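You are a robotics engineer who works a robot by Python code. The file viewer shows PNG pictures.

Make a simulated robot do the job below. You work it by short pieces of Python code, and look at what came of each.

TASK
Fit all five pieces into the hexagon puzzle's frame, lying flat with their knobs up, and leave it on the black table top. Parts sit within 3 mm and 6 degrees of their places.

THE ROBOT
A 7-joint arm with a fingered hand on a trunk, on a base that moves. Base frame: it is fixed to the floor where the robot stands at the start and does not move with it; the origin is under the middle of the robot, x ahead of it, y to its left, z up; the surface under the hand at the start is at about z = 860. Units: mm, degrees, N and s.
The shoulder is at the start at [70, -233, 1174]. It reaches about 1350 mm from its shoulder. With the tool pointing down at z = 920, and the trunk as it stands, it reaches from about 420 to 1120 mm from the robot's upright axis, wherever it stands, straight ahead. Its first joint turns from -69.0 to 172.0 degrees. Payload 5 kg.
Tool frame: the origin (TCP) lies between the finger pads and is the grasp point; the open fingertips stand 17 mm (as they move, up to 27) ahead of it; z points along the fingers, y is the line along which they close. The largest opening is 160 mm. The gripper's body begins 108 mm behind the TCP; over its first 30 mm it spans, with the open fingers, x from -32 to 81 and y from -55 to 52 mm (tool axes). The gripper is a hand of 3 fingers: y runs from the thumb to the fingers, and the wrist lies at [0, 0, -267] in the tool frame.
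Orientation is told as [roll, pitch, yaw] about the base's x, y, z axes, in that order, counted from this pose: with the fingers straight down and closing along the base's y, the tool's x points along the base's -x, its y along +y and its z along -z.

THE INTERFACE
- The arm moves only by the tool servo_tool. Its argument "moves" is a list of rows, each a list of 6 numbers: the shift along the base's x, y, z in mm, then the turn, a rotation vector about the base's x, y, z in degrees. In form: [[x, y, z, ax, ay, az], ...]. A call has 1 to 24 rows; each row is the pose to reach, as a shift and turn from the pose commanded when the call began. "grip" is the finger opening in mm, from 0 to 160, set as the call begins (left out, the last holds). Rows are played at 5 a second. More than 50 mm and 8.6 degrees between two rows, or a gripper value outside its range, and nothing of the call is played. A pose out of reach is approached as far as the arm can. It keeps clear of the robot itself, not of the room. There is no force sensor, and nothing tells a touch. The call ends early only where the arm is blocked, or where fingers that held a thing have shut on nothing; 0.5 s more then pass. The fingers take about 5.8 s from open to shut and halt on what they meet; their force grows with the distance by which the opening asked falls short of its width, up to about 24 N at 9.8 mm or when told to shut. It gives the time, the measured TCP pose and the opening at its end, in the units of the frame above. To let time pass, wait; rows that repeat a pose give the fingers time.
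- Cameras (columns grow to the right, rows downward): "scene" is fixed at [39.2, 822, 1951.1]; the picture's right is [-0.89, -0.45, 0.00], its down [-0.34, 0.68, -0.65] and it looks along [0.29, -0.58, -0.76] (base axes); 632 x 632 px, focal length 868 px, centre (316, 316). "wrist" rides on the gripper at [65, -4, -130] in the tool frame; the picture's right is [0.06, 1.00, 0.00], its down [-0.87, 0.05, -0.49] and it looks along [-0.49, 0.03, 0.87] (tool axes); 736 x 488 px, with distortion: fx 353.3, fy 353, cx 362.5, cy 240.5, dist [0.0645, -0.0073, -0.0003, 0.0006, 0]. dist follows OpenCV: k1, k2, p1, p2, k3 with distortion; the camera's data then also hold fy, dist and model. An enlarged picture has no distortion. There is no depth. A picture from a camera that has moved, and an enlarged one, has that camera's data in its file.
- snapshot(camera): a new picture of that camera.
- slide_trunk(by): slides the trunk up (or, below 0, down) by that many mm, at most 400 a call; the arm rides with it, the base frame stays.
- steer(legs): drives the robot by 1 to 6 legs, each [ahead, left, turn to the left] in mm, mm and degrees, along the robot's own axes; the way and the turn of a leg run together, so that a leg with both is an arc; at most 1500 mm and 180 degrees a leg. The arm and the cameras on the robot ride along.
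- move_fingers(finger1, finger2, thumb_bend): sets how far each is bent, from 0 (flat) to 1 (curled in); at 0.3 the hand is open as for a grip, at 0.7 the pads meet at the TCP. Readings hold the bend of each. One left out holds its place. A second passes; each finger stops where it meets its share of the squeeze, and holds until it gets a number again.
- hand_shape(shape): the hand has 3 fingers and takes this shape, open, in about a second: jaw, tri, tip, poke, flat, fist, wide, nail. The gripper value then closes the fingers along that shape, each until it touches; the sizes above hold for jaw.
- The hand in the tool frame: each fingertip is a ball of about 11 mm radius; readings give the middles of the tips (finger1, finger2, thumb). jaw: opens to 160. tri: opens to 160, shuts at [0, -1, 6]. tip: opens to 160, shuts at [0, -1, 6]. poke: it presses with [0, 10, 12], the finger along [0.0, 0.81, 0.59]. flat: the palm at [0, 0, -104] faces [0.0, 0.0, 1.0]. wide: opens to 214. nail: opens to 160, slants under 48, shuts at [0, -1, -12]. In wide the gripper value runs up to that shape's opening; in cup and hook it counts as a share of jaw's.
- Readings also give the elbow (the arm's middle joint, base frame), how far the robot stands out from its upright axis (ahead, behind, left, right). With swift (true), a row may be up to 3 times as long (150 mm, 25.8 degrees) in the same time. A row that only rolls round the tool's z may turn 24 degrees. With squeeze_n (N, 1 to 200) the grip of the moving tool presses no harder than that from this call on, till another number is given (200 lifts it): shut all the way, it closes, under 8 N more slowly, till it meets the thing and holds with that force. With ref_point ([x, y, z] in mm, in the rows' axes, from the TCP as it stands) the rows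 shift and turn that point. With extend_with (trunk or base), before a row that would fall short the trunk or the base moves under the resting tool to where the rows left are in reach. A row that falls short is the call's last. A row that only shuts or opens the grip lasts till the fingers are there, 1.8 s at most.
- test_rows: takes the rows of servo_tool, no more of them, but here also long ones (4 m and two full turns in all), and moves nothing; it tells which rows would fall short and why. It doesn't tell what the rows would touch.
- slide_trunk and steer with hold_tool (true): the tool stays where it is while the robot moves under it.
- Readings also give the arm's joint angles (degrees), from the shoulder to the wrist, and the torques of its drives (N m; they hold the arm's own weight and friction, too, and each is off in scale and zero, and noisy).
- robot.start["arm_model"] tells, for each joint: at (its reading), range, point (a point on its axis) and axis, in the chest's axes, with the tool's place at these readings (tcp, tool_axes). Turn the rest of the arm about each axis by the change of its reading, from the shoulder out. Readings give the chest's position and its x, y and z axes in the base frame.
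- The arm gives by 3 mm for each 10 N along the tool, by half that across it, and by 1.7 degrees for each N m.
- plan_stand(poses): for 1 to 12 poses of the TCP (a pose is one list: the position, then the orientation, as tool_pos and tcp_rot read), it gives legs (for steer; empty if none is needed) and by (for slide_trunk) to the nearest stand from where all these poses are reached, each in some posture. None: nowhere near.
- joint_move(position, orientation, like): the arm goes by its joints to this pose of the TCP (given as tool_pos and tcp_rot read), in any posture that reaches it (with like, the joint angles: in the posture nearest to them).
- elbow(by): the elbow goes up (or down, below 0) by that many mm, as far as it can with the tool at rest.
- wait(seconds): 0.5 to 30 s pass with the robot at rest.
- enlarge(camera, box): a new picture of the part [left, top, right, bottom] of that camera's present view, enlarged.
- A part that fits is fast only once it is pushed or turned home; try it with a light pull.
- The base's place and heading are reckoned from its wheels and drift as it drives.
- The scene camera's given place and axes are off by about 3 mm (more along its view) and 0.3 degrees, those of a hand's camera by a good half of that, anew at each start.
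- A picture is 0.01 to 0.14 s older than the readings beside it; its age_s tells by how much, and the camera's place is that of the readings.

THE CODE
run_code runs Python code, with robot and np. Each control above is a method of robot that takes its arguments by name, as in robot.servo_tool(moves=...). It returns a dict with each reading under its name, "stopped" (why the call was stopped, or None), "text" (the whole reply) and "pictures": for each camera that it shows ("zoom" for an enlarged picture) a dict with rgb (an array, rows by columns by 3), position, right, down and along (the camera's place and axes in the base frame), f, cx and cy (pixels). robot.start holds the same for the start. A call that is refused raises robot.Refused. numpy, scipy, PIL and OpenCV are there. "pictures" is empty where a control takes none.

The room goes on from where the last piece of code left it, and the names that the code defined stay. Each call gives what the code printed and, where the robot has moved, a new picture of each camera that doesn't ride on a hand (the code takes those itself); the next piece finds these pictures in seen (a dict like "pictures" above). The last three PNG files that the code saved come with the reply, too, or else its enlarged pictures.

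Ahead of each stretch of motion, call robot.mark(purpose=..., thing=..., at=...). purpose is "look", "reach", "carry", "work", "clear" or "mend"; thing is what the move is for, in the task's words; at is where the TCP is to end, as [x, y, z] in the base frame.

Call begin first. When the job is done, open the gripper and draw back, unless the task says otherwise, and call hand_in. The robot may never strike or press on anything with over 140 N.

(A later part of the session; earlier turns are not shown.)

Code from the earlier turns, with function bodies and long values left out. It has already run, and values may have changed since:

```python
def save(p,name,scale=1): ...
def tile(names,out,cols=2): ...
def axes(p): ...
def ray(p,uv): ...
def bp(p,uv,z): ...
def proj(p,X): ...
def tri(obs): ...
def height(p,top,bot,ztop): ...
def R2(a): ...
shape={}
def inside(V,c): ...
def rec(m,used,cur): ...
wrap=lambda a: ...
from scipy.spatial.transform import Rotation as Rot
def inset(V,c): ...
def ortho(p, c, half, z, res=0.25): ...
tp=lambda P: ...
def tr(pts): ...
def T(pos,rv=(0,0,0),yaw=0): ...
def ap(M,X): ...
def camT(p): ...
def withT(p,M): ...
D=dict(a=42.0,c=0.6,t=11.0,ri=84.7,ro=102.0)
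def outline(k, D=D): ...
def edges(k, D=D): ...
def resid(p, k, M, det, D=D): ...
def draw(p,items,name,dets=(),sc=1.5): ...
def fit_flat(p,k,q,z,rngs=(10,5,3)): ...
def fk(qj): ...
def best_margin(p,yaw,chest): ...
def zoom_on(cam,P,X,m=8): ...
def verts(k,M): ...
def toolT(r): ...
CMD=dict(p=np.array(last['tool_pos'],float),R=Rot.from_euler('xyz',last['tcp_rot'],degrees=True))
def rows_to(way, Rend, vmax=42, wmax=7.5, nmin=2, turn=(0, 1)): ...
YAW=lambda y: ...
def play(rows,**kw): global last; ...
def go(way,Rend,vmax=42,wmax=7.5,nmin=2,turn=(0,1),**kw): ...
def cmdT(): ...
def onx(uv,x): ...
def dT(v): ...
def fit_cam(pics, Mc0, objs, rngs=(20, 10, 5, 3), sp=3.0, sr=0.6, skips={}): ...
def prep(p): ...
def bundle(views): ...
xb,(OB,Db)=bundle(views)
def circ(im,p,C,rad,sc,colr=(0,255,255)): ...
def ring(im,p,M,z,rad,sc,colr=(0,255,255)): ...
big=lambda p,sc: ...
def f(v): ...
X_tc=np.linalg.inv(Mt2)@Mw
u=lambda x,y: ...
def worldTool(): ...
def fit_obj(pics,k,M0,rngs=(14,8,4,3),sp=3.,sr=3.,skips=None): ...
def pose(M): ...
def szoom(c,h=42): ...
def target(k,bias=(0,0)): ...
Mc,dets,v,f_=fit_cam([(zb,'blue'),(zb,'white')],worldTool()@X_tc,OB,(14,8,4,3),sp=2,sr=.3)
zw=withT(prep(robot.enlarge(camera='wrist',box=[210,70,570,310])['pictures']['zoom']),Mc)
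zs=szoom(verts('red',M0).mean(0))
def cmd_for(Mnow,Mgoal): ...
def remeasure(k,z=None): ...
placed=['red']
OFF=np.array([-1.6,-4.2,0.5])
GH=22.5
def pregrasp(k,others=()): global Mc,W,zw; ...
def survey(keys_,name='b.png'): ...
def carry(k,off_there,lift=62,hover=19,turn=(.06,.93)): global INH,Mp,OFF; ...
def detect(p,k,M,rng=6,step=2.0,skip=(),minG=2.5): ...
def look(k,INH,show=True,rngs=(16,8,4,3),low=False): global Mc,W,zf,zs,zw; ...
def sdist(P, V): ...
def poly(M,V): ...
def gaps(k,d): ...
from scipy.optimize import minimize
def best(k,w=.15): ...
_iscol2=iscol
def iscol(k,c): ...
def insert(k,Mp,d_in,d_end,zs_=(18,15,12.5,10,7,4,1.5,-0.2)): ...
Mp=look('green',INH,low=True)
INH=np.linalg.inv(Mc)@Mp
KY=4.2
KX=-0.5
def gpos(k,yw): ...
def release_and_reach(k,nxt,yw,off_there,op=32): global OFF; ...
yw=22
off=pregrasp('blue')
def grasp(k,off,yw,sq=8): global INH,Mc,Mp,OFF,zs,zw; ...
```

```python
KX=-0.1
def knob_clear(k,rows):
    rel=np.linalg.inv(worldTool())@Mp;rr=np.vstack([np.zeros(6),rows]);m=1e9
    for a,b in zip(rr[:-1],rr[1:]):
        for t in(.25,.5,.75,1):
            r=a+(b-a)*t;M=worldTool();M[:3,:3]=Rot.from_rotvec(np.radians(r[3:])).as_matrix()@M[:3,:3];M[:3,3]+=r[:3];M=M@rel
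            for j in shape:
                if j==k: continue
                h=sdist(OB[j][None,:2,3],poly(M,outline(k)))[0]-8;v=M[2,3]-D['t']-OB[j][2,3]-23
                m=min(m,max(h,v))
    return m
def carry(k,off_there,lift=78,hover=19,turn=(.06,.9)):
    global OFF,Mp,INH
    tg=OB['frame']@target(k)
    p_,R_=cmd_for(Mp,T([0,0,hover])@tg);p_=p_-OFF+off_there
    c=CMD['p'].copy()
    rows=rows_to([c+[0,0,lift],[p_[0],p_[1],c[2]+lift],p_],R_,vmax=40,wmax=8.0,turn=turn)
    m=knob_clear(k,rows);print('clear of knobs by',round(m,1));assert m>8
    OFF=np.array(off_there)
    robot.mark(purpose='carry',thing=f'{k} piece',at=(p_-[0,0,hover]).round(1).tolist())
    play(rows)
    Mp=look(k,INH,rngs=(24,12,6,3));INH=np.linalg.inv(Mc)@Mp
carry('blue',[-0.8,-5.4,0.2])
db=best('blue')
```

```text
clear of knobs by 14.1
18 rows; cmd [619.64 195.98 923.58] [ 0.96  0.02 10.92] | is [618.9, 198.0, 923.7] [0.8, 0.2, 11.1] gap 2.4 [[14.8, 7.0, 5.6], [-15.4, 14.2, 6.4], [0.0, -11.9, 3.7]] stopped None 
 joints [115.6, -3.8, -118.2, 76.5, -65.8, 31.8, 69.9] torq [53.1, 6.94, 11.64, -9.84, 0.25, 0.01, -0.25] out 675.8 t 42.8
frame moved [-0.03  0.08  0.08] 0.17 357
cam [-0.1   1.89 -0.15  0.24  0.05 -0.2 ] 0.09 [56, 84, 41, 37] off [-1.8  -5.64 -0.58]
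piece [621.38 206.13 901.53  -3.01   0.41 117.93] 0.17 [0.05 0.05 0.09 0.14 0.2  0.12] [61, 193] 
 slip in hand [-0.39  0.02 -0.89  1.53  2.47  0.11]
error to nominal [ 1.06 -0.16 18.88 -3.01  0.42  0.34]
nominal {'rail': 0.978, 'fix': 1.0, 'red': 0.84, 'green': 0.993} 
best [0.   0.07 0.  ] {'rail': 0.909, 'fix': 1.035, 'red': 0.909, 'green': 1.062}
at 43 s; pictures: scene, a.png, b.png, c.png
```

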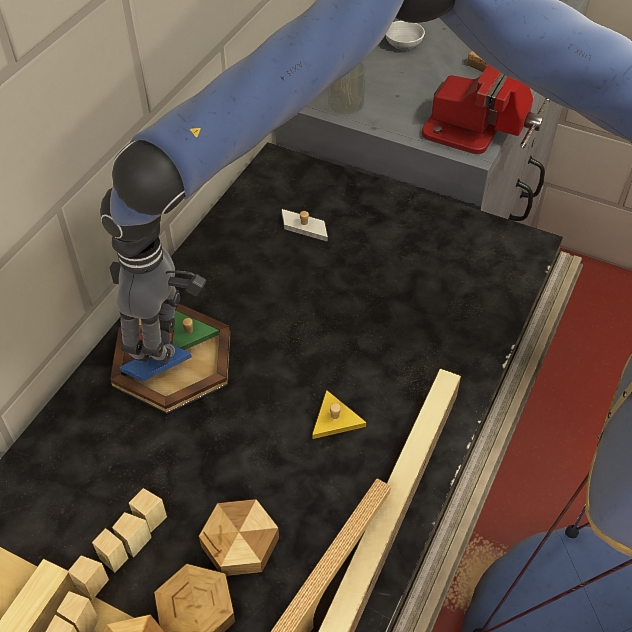

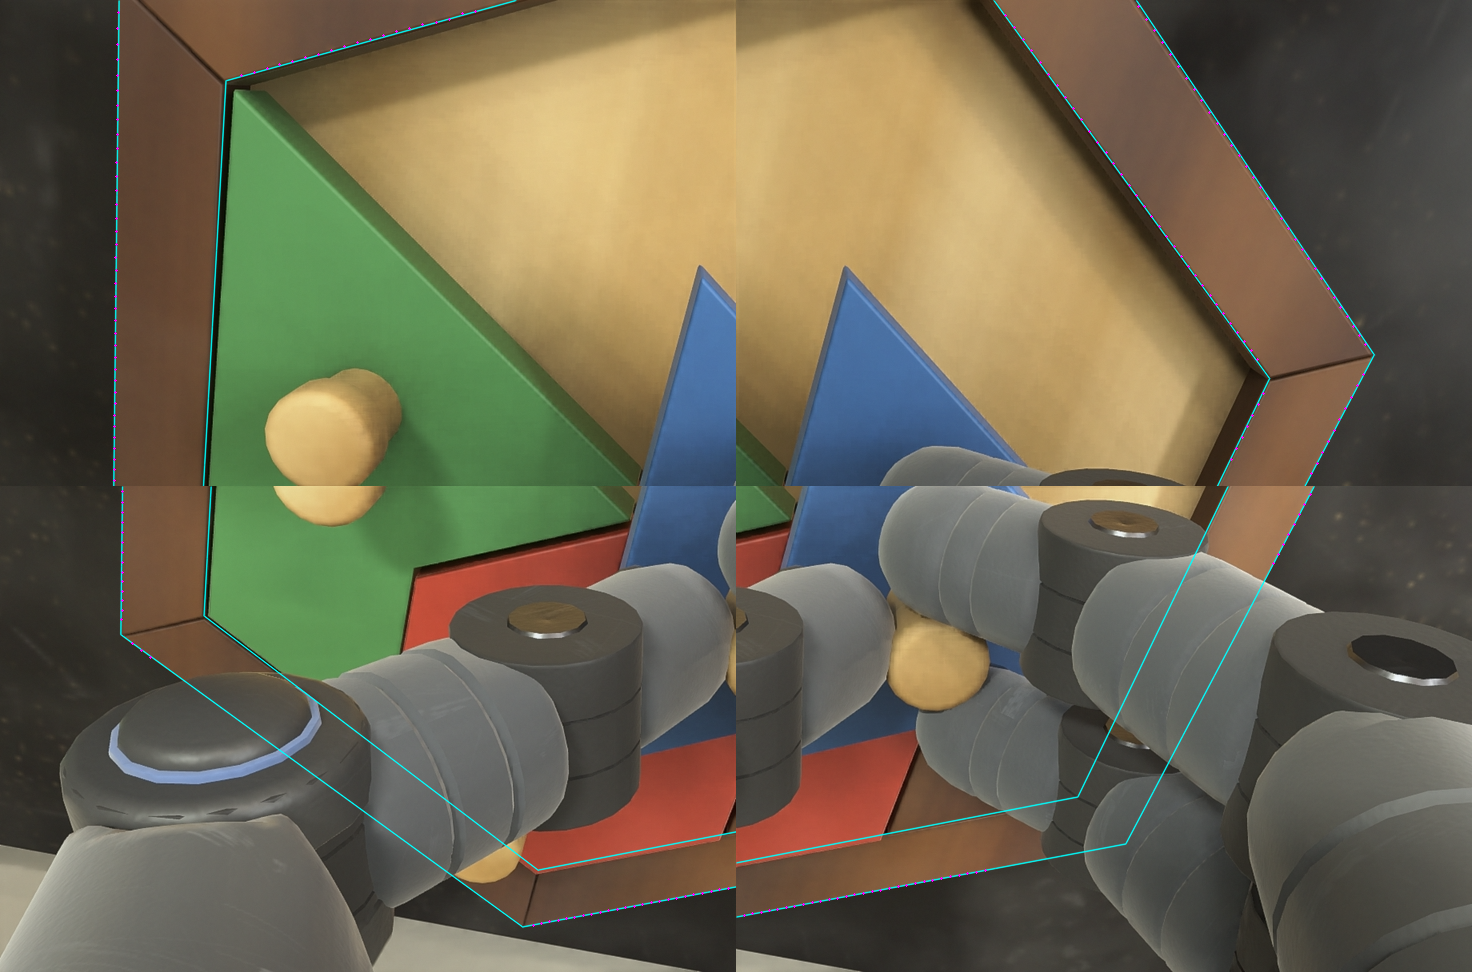

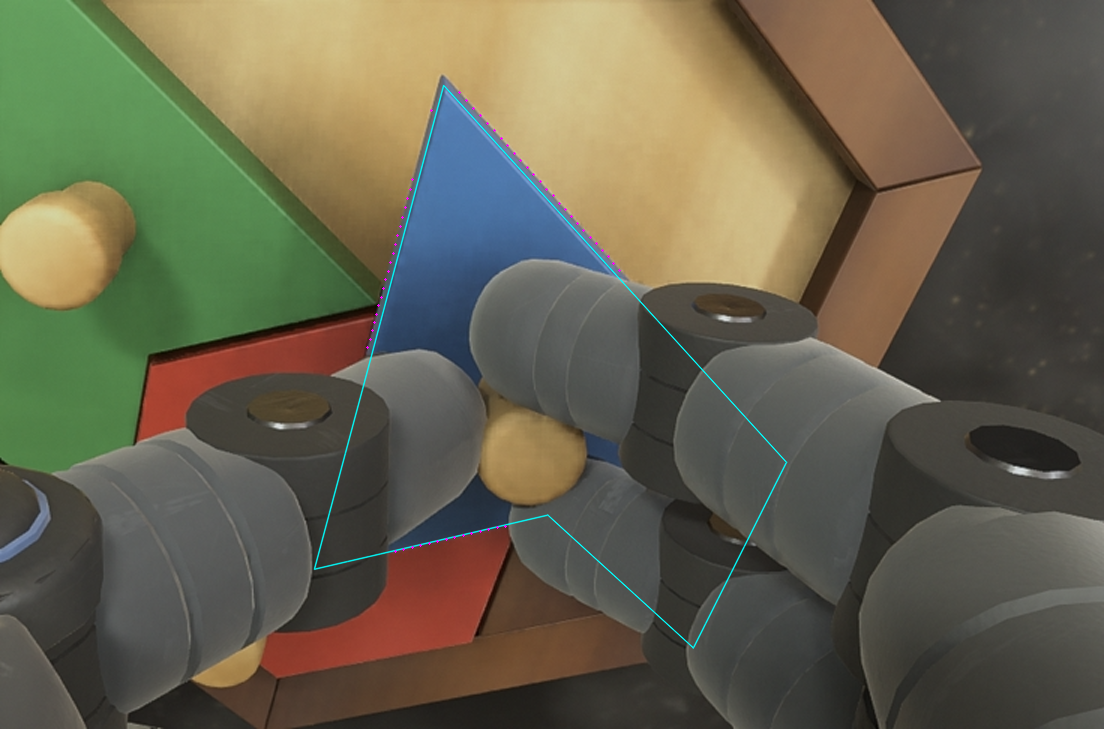

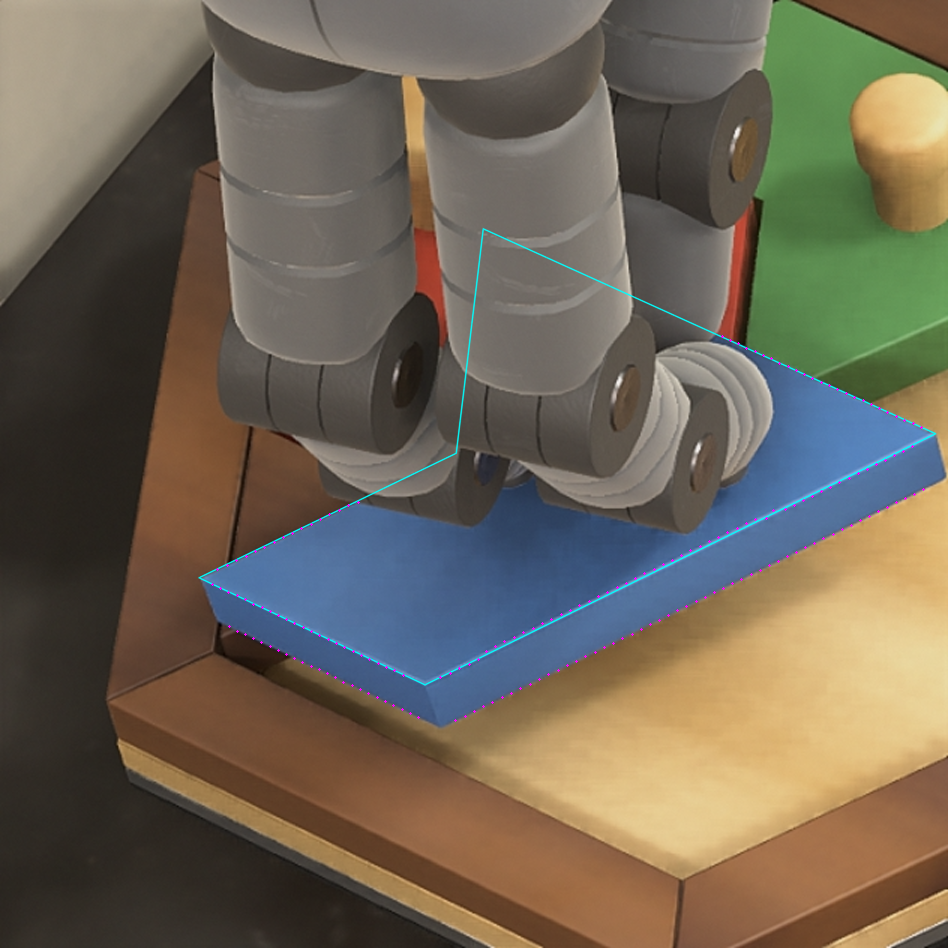

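```python
play(insert('blue',Mp,[-.4,.1,0],[-.4,.1,0],zs_=(17,14)))
Mp=look('blue',INH);INH=np.linalg.inv(Mc)@Mp
```

```text
2 rows; cmd [617.99 195.1  918.41] [ 3.84 -0.96 10.56] | is [616.7, 196.2, 918.3] [3.9, -0.8, 10.6] gap 2.4 [[14.8, 7.0, 5.6], [-15.4, 14.2, 6.4], [0.0, -11.9, 3.7]] stopped None 
 joints [114.6, -1.0, -116.4, 79.3, -63.6, 29.2, 71.8] torq [51.76, 6.54, 12.13, -8.95, 0.27, 0.05, -0.3] out 669.8 t 43.8
frame moved [-0.03  0.09  0.07] 0.17 356
cam [-0.89  0.26 -0.99  0.06  0.2   0.12] 0.09 [35, 85, 41, 41] off [-0.5  -4.88 -0.68]
piece [618.89 205.97 896.48  -0.2    0.23 117.35] 0.17 [0.06 0.05 0.09 0.15 0.2  0.13] [46, 190] 
 slip in hand [ 0.05 -0.26 -0.28  0.53  0.32 -0.02]
error to nominal [-1.43 -0.32 13.84 -0.21  0.23 -0.23]
at 44 s; pictures: scene, a.png, b.png, c.png
```

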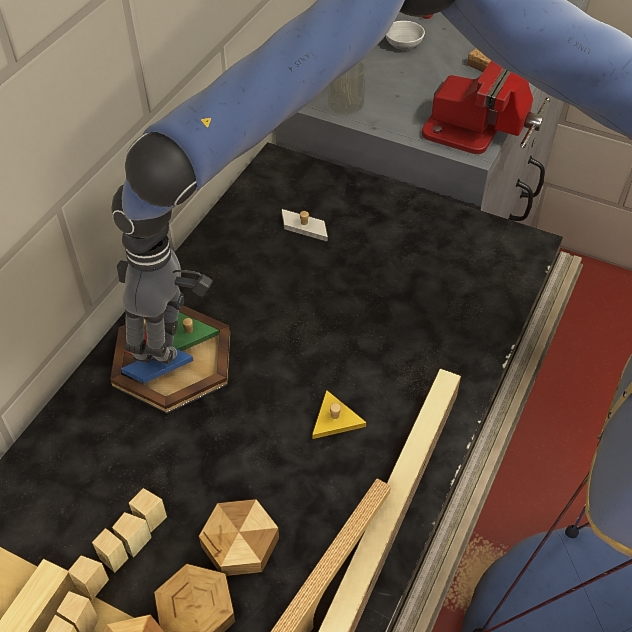

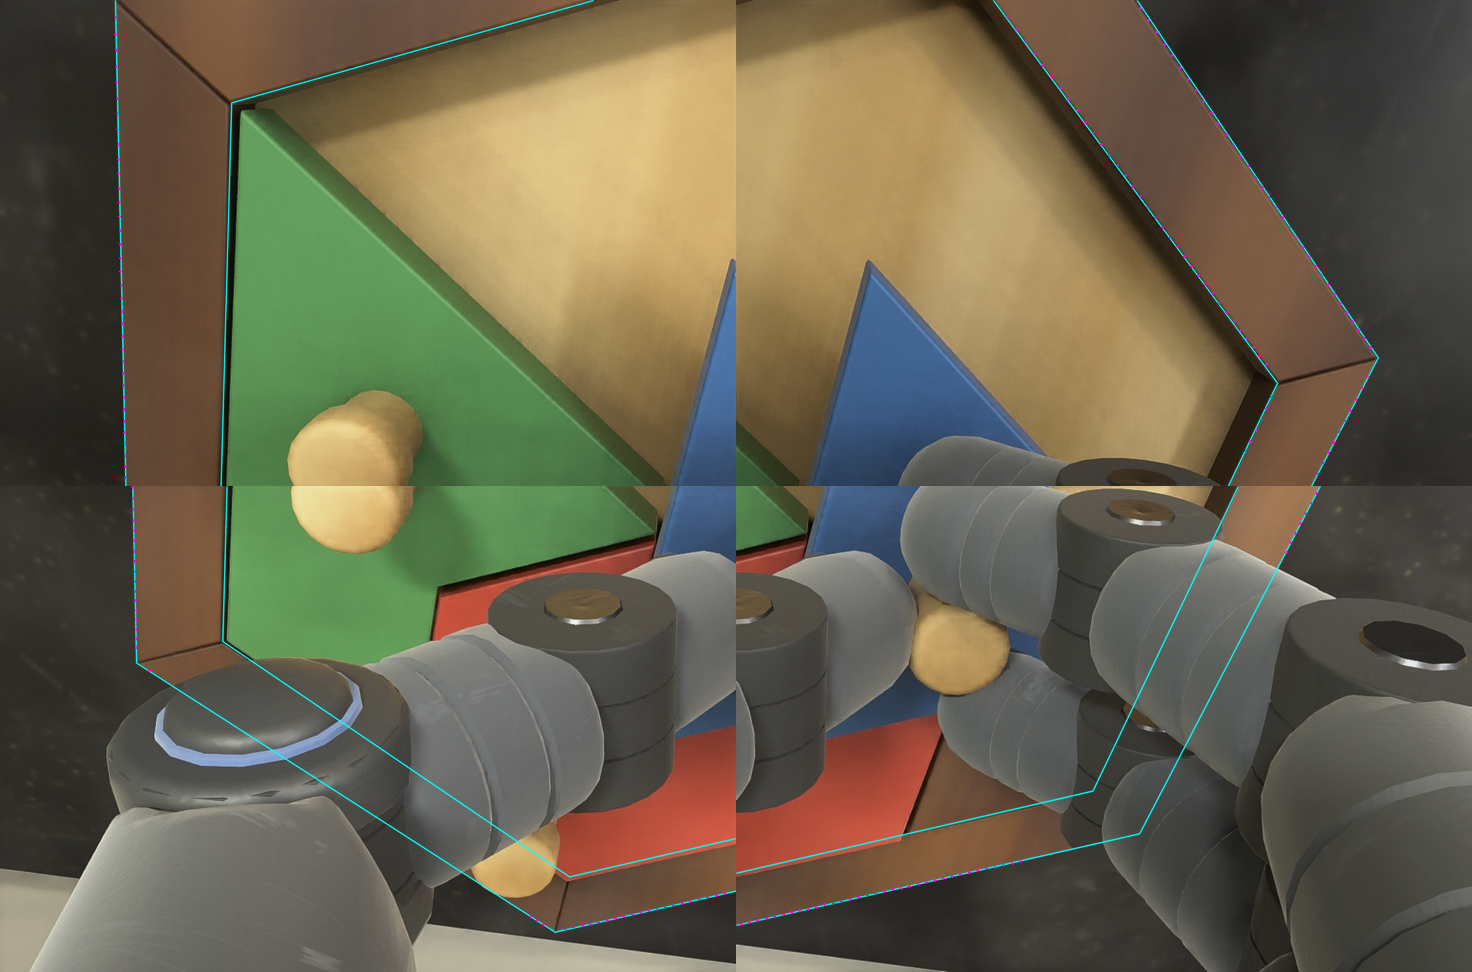

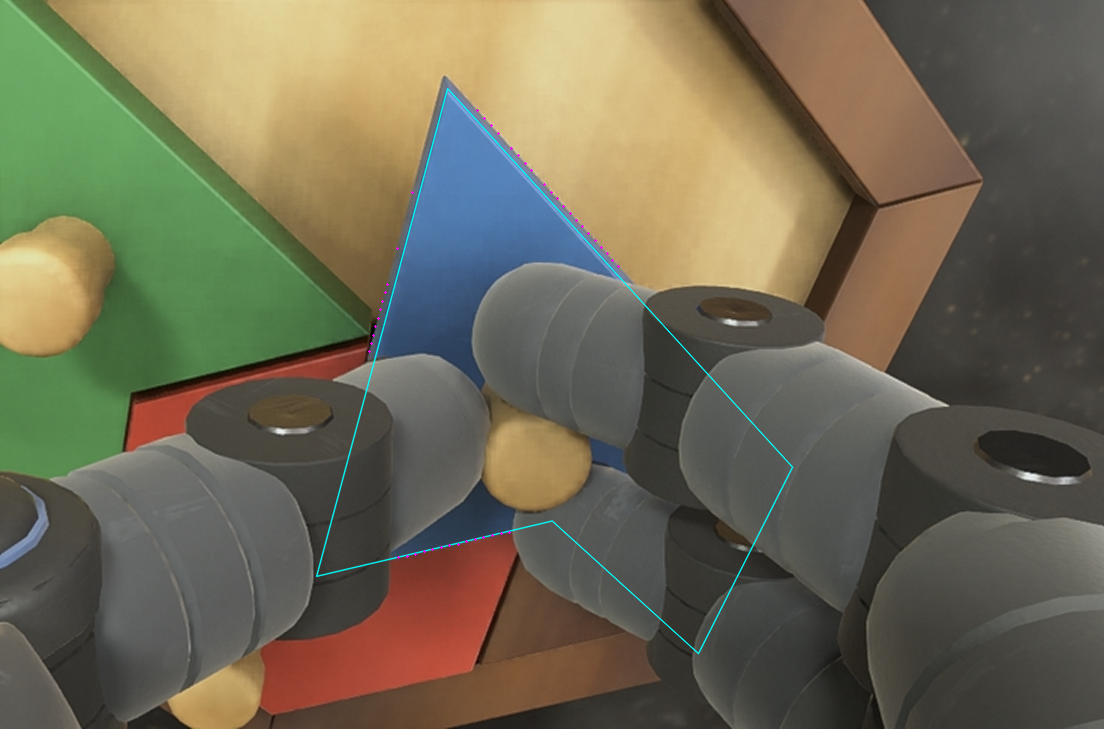

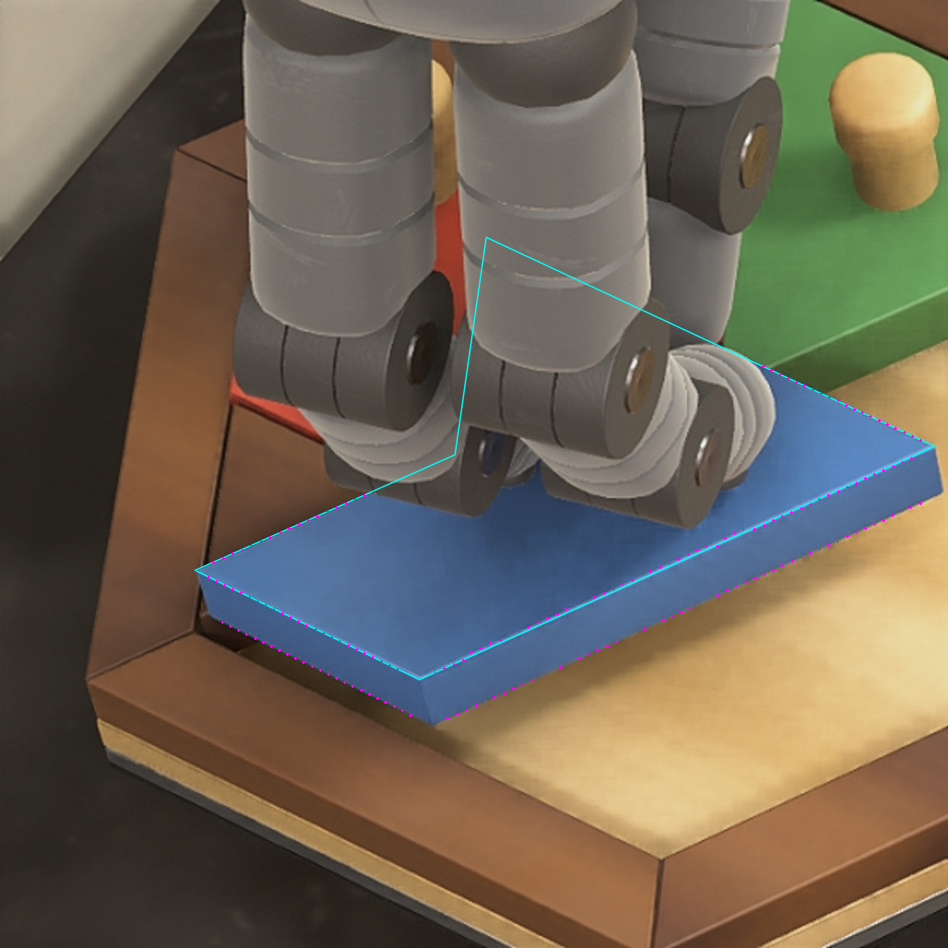

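```python
play(insert('blue',Mp,[-1.0,.1,0],[.5,.3,0],zs_=(13,11,8.5,6,3.5,1.3,0)))
Mp=look('blue',INH,low=True);INH=np.linalg.inv(Mc)@Mp
```

```text
7 rows; cmd [619.85 195.64 904.55] [ 4.   -1.22 10.78] | is [617.7, 197.2, 904.9] [4.0, -1.2, 10.6] gap 2.7 [[14.8, 7.0, 5.6], [-14.8, 14.5, 6.3], [0.0, -11.9, 3.7]] stopped None 
 joints [113.6, -0.9, -116.5, 79.5, -63.0, 27.8, 72.0] torq [52.45, 6.62, 12.83, -8.34, 0.43, 0.14, -0.23] out 668.8 t 45.5
frame moved [-0.03  0.07  0.06] 0.17 351
cam [-0.58  0.19 -0.85  0.01  0.06  0.27] 0.09 [34, 75, 37, 40] off [-0.63 -4.9  -0.6 ]
piece [620.45 206.93 883.66   0.36   0.37 116.72] 0.17 [0.5  0.21 0.63 0.34 0.26 0.28] [14, 114] 
 slip in hand [ 0.55  0.34  1.1   0.19 -0.54 -0.66]
error to nominal [ 0.13  0.64  1.01  0.36  0.37 -0.86]
at 46 s; pictures: scene, a.png, b.png, c.png
```

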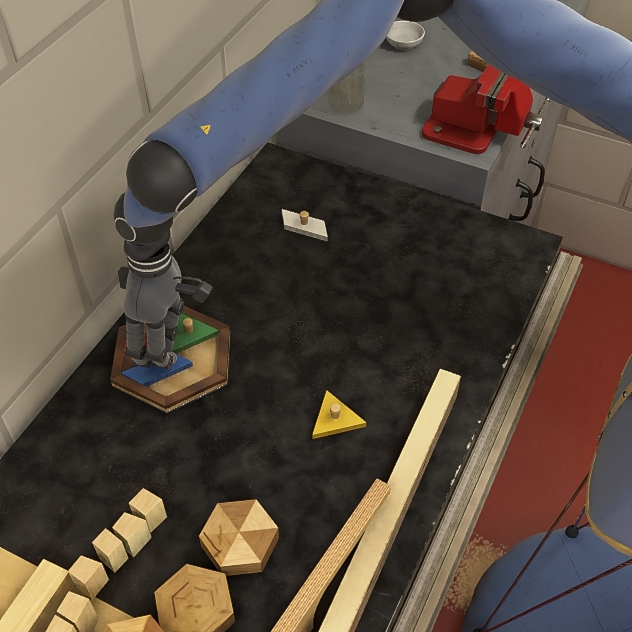

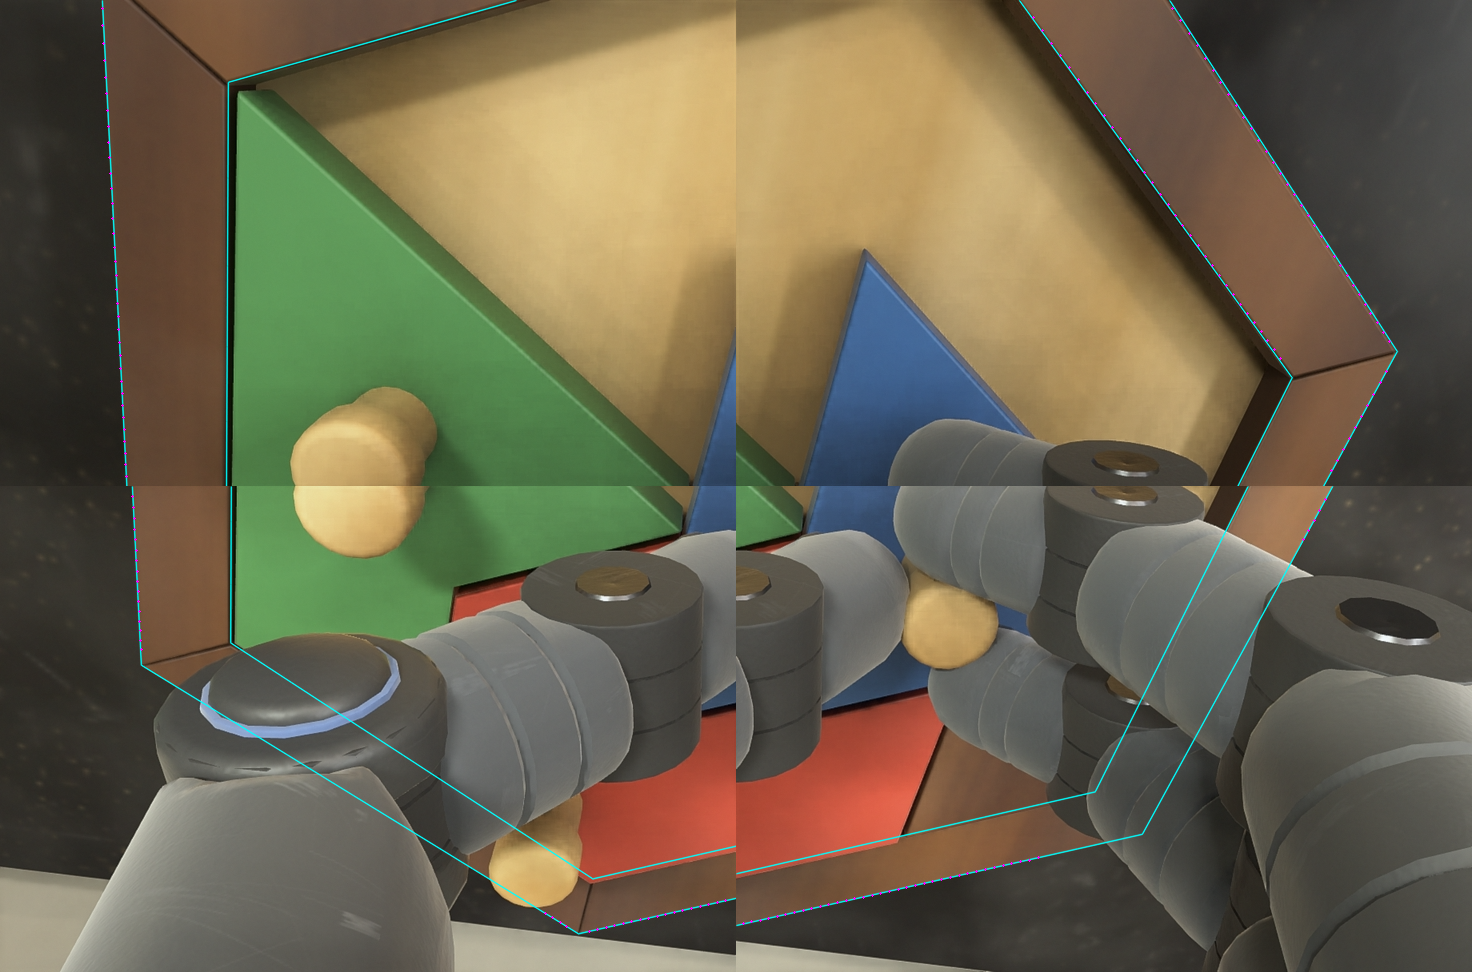

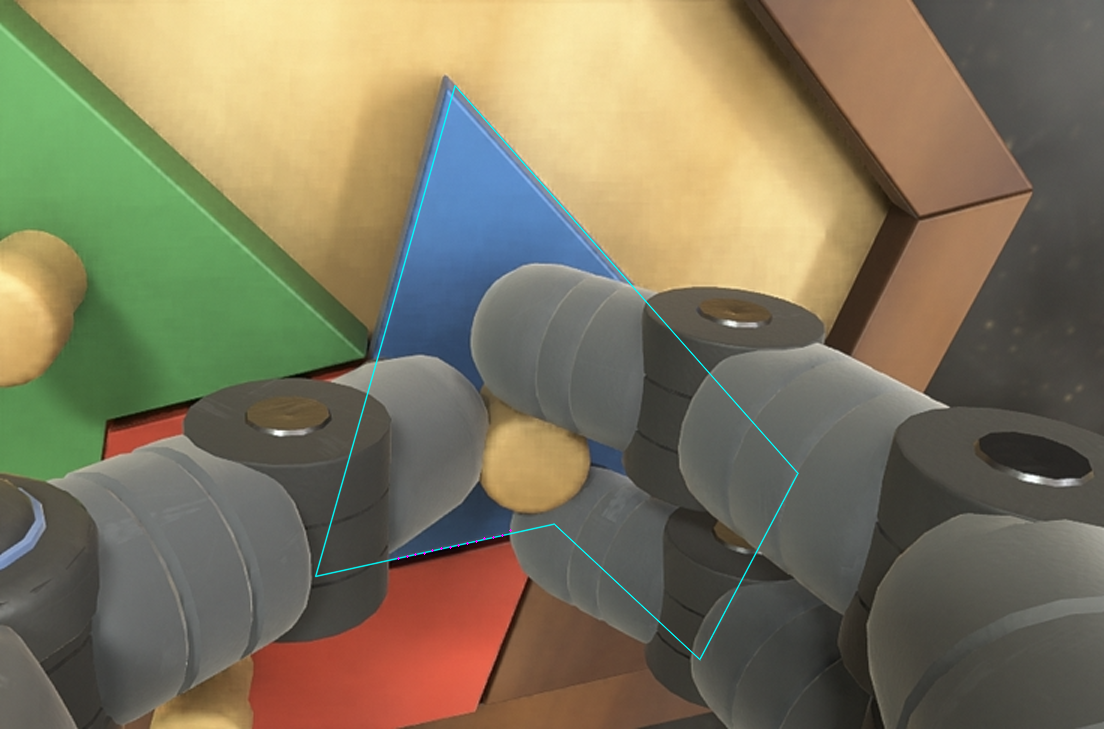

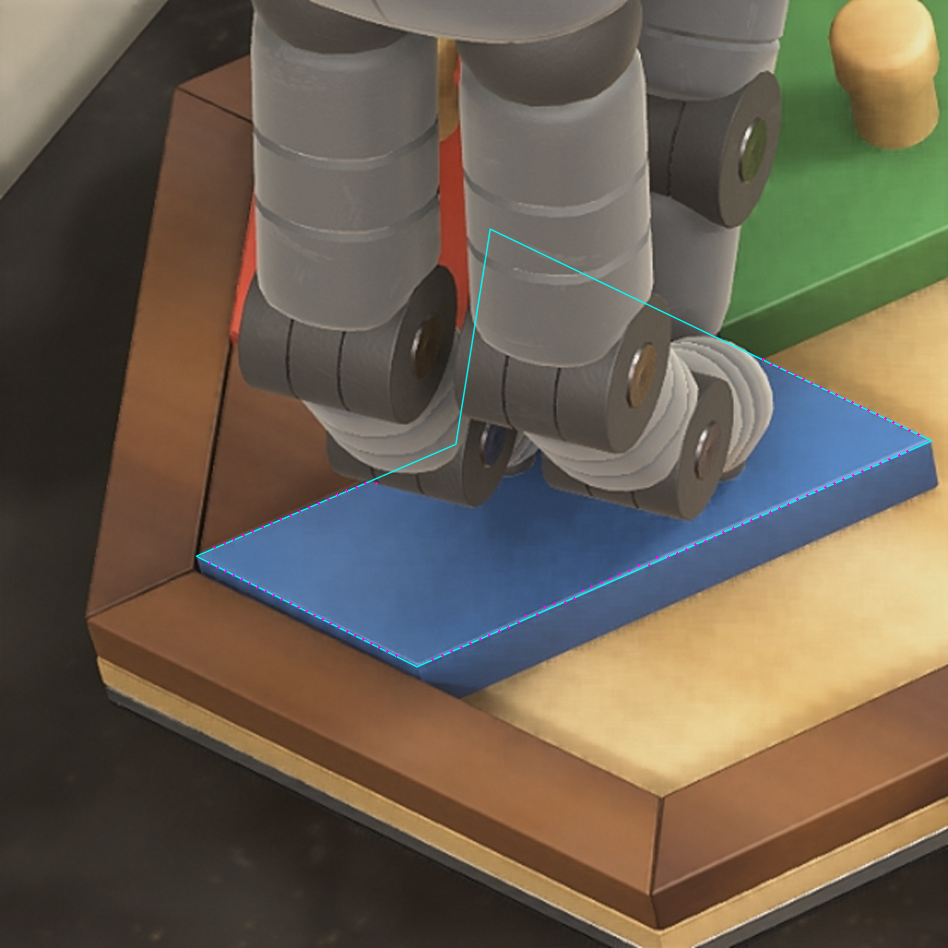

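```python
release_and_reach('blue','white',-43,[-2.0,-4.4,.3]);yw=-43
off=pregrasp('white')
survey(placed)
best('white');best('yellow')
```

```text
white scene [ 570.53 -177.99  124.29] shift [-0.14 -0.03 -0.09] 0.07 126
1 rows; cmd [619.85 195.64 904.55] [ 4.   -1.22 10.78] | is [617.7, 197.2, 904.9] [4.1, -1.2, 10.6] gap 33.2 [[14.8, 26.7, 6.7], [-14.3, 26.9, 6.6], [0.2, -28.4, 3.1]] stopped None 
 joints [113.6, -0.9, -116.5, 79.5, -63.0, 27.8, 72.0] torq [53.31, 6.21, 12.23, -8.43, 0.35, 0.15, -0.27] out 668.8 t 46.9
17 rows; cmd [ 565.74 -185.36  917.57] [  0.  -0. -43.] | is [565.6, -184.2, 916.1] [-0.1, 0.3, -42.8] gap 33.1 [[14.8, 26.7, 6.7], [-14.3, 26.9, 6.6], [0.2, -28.4, 3.1]] stopped None 
 joints [120.0, 32.7, -121.7, 104.9, -69.7, 20.4, 111.7] torq [46.18, -7.06, 15.19, -6.68, 0.05, -0.02, -0.32] out 633.8 t 50.7
white scene [ 570.47 -178.    124.22] shift [-0.2  -0.04 -0.15] 0.09 110
[ 0.04  0.    1.3   0.02  0.05 -0.26] 0.1 [65] knob in tool [ 0.44  4.09 45.33] off [-2.54 -4.14  1.47]
frame moved [-0.06  0.11  0.04] 0.17 421
red off nominal [ 0.78 -0.51 -0.45] 0.09 102
green off nominal [-0.72  0.52 -0.37] 0.03 153
blue off nominal [1.17 0.43 0.08] 0.14 167
nominal {'rail': 0.978, 'fix': 37.393, 'red': 38.665, 'green': 36.639, 'blue': 1.705} 
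best [ 0.21 -0.41  0.04] {'rail': 1.349, 'fix': 37.023, 'red': 38.266, 'green': 36.224, 'blue': 1.349}
nominal {'rail': 0.978, 'fix': 43.767, 'red': 2.628, 'green': -0.099, 'blue': 1.426} 
best [ 0.27 -0.3   0.76] {'rail': 0.534, 'fix': 43.571, 'red': 2.676, 'green': 0.533, 'blue': 1.227}
at 51 s; pictures: scene, a.png, b.png
```

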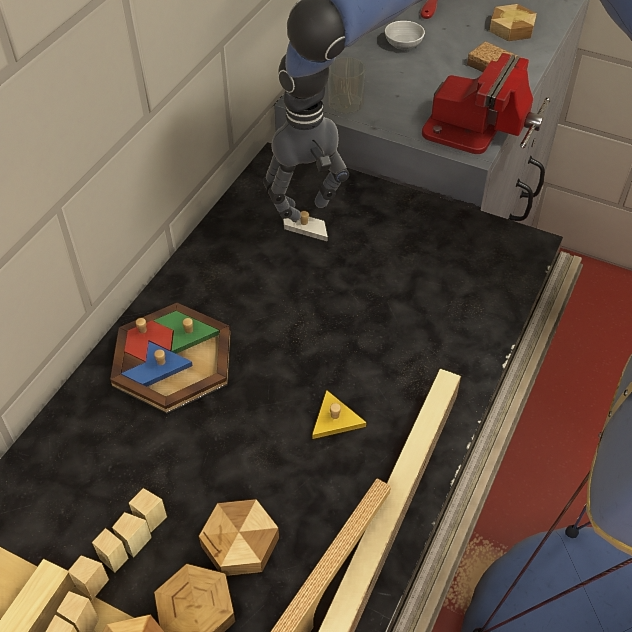

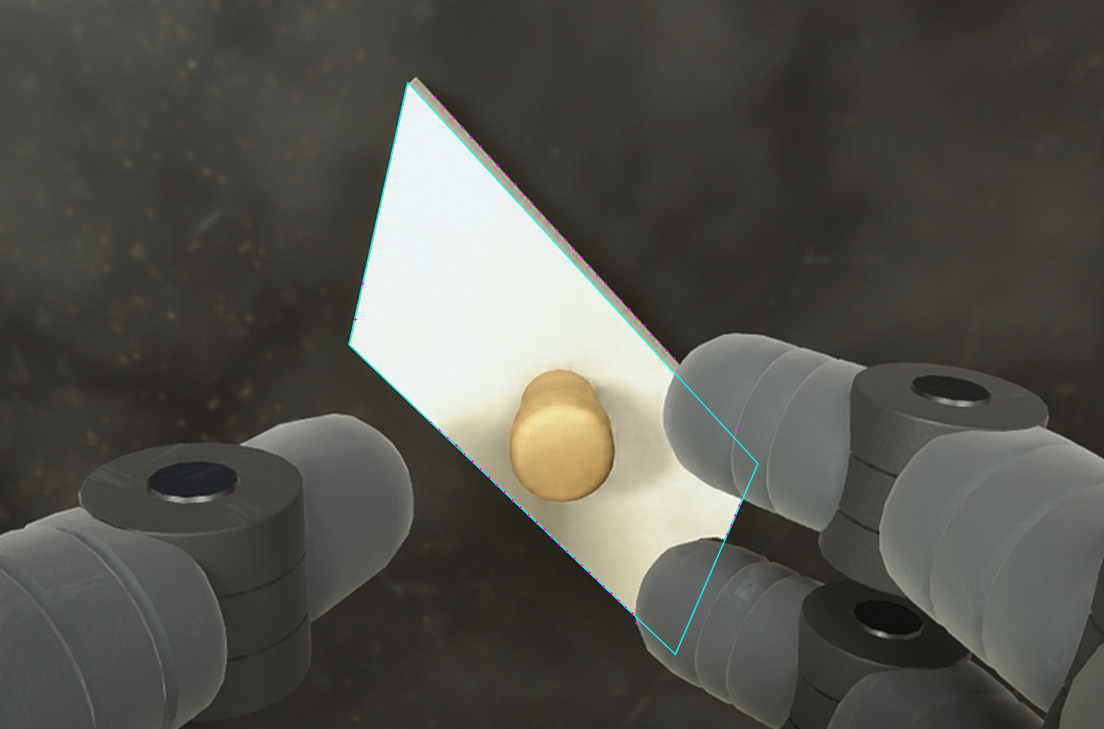

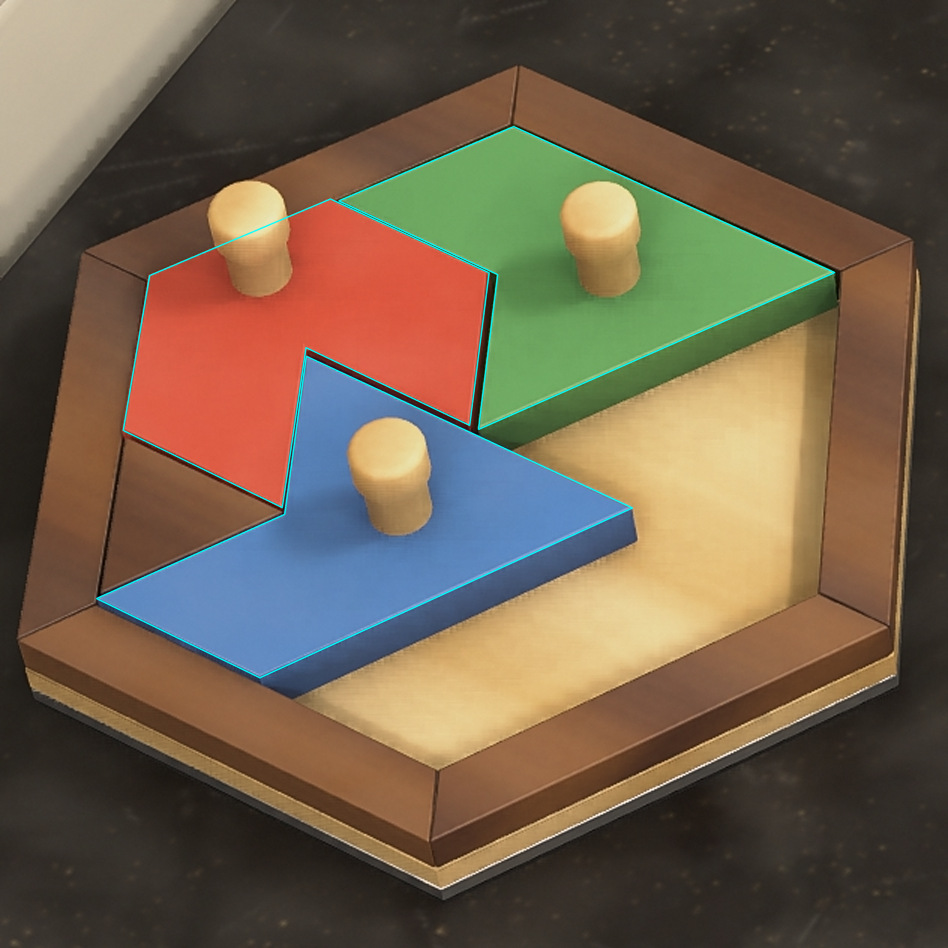

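```python
_iscol3=iscol
def iscol(k,c):
    if k=='white':
        r,g,b=c[...,0],c[...,1],c[...,2]
        return ((b>0.76*r)&(r>100)&(r>=b+5))|(c.min(-1)>195)
    return _iscol3(k,c)
def best(k,w=.1):
    rs=np.random.RandomState(0);out=[]
    for i in range(8):
        x0=rs.randn(3)*.4
        out.append(minimize(lambda d:-min(gaps(k,d).values())+w*(d@d),x0,method='Nelder-Mead',options=dict(initial_simplex=x0+np.vstack([np.zeros(3),np.eye(3)*.5]))))
    s=min(out,key=lambda s:s.fun);print(k,'best',s.x,gaps(k,s.x));return s.x
best('yellow')
grasp('white',np.array([-2.45,-4.2,1.1]),yw)
```

```text
yellow best [-0.35  0.7  -0.32] {'rail': 0.754, 'fix': 43.515, 'red': 2.911, 'green': 0.754, 'blue': 0.757}
2 rows; cmd [ 565.29 -185.16  894.37] [  0.  -0. -43.] | is [562.5, -183.9, 895.0] [-0.1, 0.3, -42.8] gap 33.1 [[14.8, 26.7, 6.7], [-14.3, 26.9, 6.6], [0.2, -28.4, 3.1]] stopped None 
 joints [118.8, 32.5, -122.7, 105.3, -68.2, 19.0, 112.3] torq [47.32, -6.53, 14.37, -7.04, 0.11, -0.02, -0.11] out 632.8 t 51.5
1 rows; cmd [ 565.29 -185.16  894.37] [  0.  -0. -43.] | is [562.4, -183.7, 895.1] [-0.1, 0.3, -42.8] gap 3.3 [[15.2, 12.8, 5.2], [-15.6, 8.9, 5.9], [-0.4, -13.1, 3.2]] stopped None 
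 joints [118.8, 32.6, -122.7, 105.3, -68.1, 18.9, 112.3] torq [47.03, -6.44, 13.22, -5.17, 0.05, 0.08, -0.29] out 623.8 t 53.4
held [ 569.33 -177.19  871.97   -1.92    0.76  127.53] moved [-1.34  0.78  1.2  -1.92  0.76  3.15] 0.2 [90, 156] in tool [ 1.41  3.85 21.3 ]
at 53 s; pictures: scene, a.png, b.png
```

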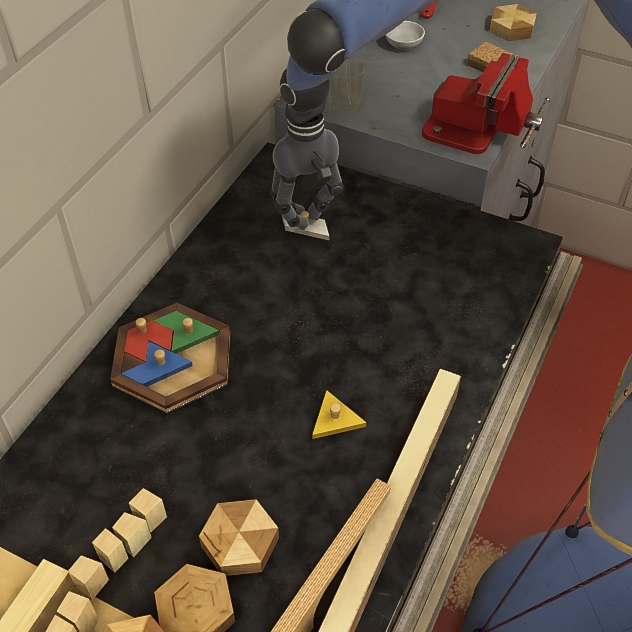

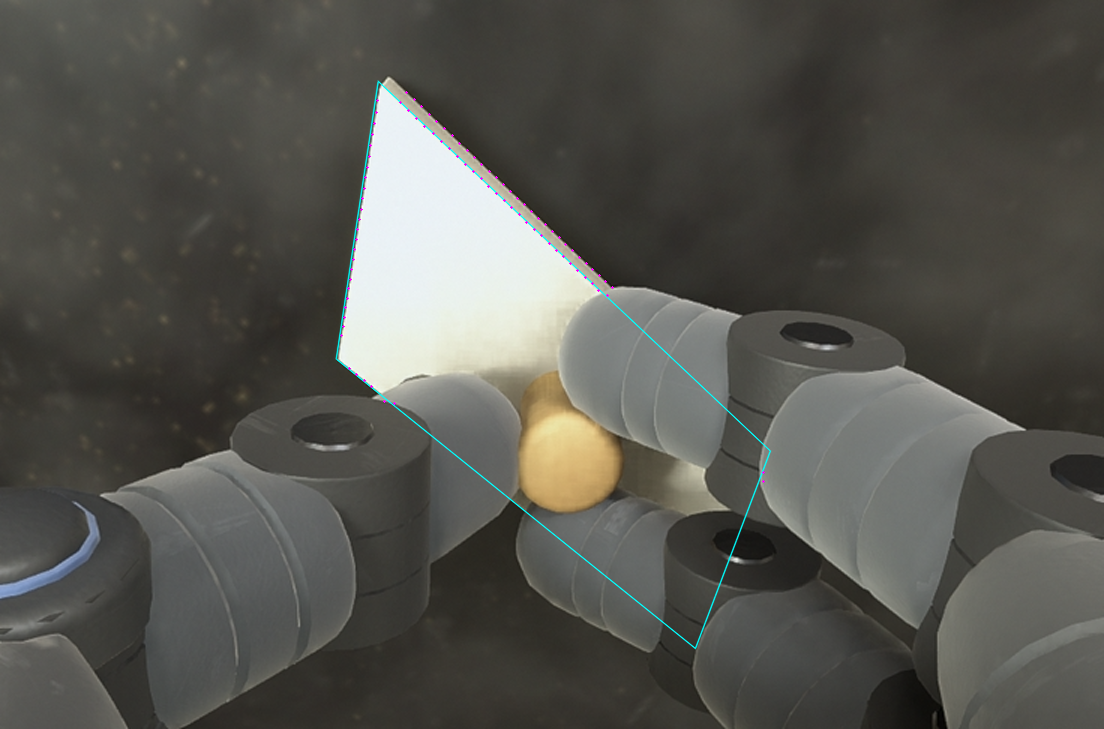

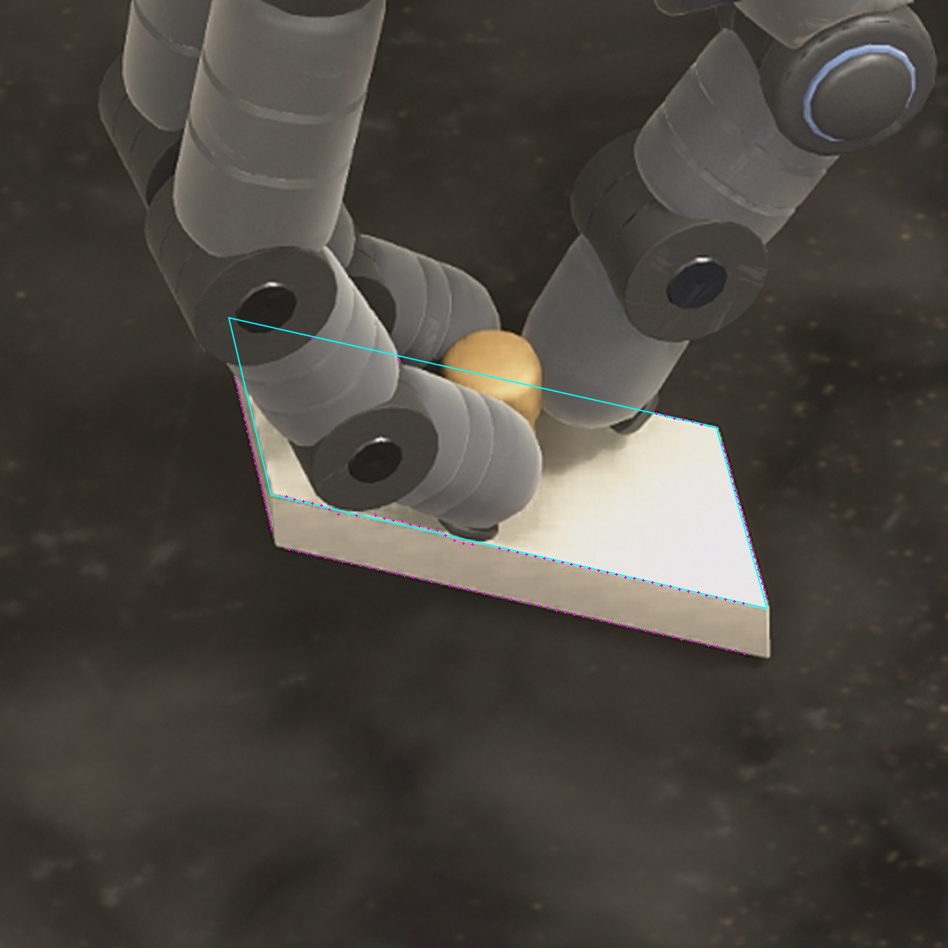

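```python
carry('white',[-1.0,-5.1,-0.3],hover=18)
db=best('white')
```

```text
clear of knobs by 7.1
Traceback (most recent call last):
  File "code38", line 1, in <module>
    carry('white',[-1.0,-5.1,-0.3],hover=18)
    ~~~~~^^^^^^^^^^^^^^^^^^^^^^^^^^^^^^^^^^^
  File "code33", line 18, in carry
    m=knob_clear(k,rows);print('clear of knobs by',round(m,1));assert m>8
                                                                      ^^^
AssertionError
at 53 s; pictures: none, as the robot has not moved
```

```python
carry('white',[-1.0,-5.1,-0.3],hover=19,lift=88)
db=best('white')
```

```text
clear of knobs by 9.4
18 rows; cmd [580.08 210.77 922.49] [1.92 0.75 7.07] | is [578.4, 211.7, 922.3] [1.9, 0.7, 7.0] gap 1.2 [[15.2, 12.8, 5.2], [-15.6, 8.9, 5.9], [-0.1, -13.2, 4.8]] stopped None 
 joints [117.0, -3.3, -117.5, 82.3, -62.7, 31.3, 80.0] torq [50.65, 9.19, 13.01, -10.29, 0.3, -0.06, -0.2] out 633.8 t 57.5
frame moved [-0.14  0.11  0.05] 0.2 325
cam [ 0.51 -0.38  0.23 -0.02 -0.07  0.13] 0.14 [116, 54, 40, 60] off [-0.75 -5.43  0.05]
piece [579.06 220.32 899.63   0.16   0.2  178.66] 0.19 [0.07 0.07 0.13 0.19 0.22 0.14] [89, 177] 
 slip in hand [-0.46  0.18 -1.67 -0.15 -0.22  1.22]
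error to nominal [ 0.22  0.14 16.98  0.16  0.2   1.08]
white best [ 0.21 -0.44  0.07] {'rail': 1.355, 'fix': 37.018, 'red': 38.236, 'green': 36.182, 'blue': 1.355}
at 58 s; pictures: scene, a.png, b.png, c.png
```

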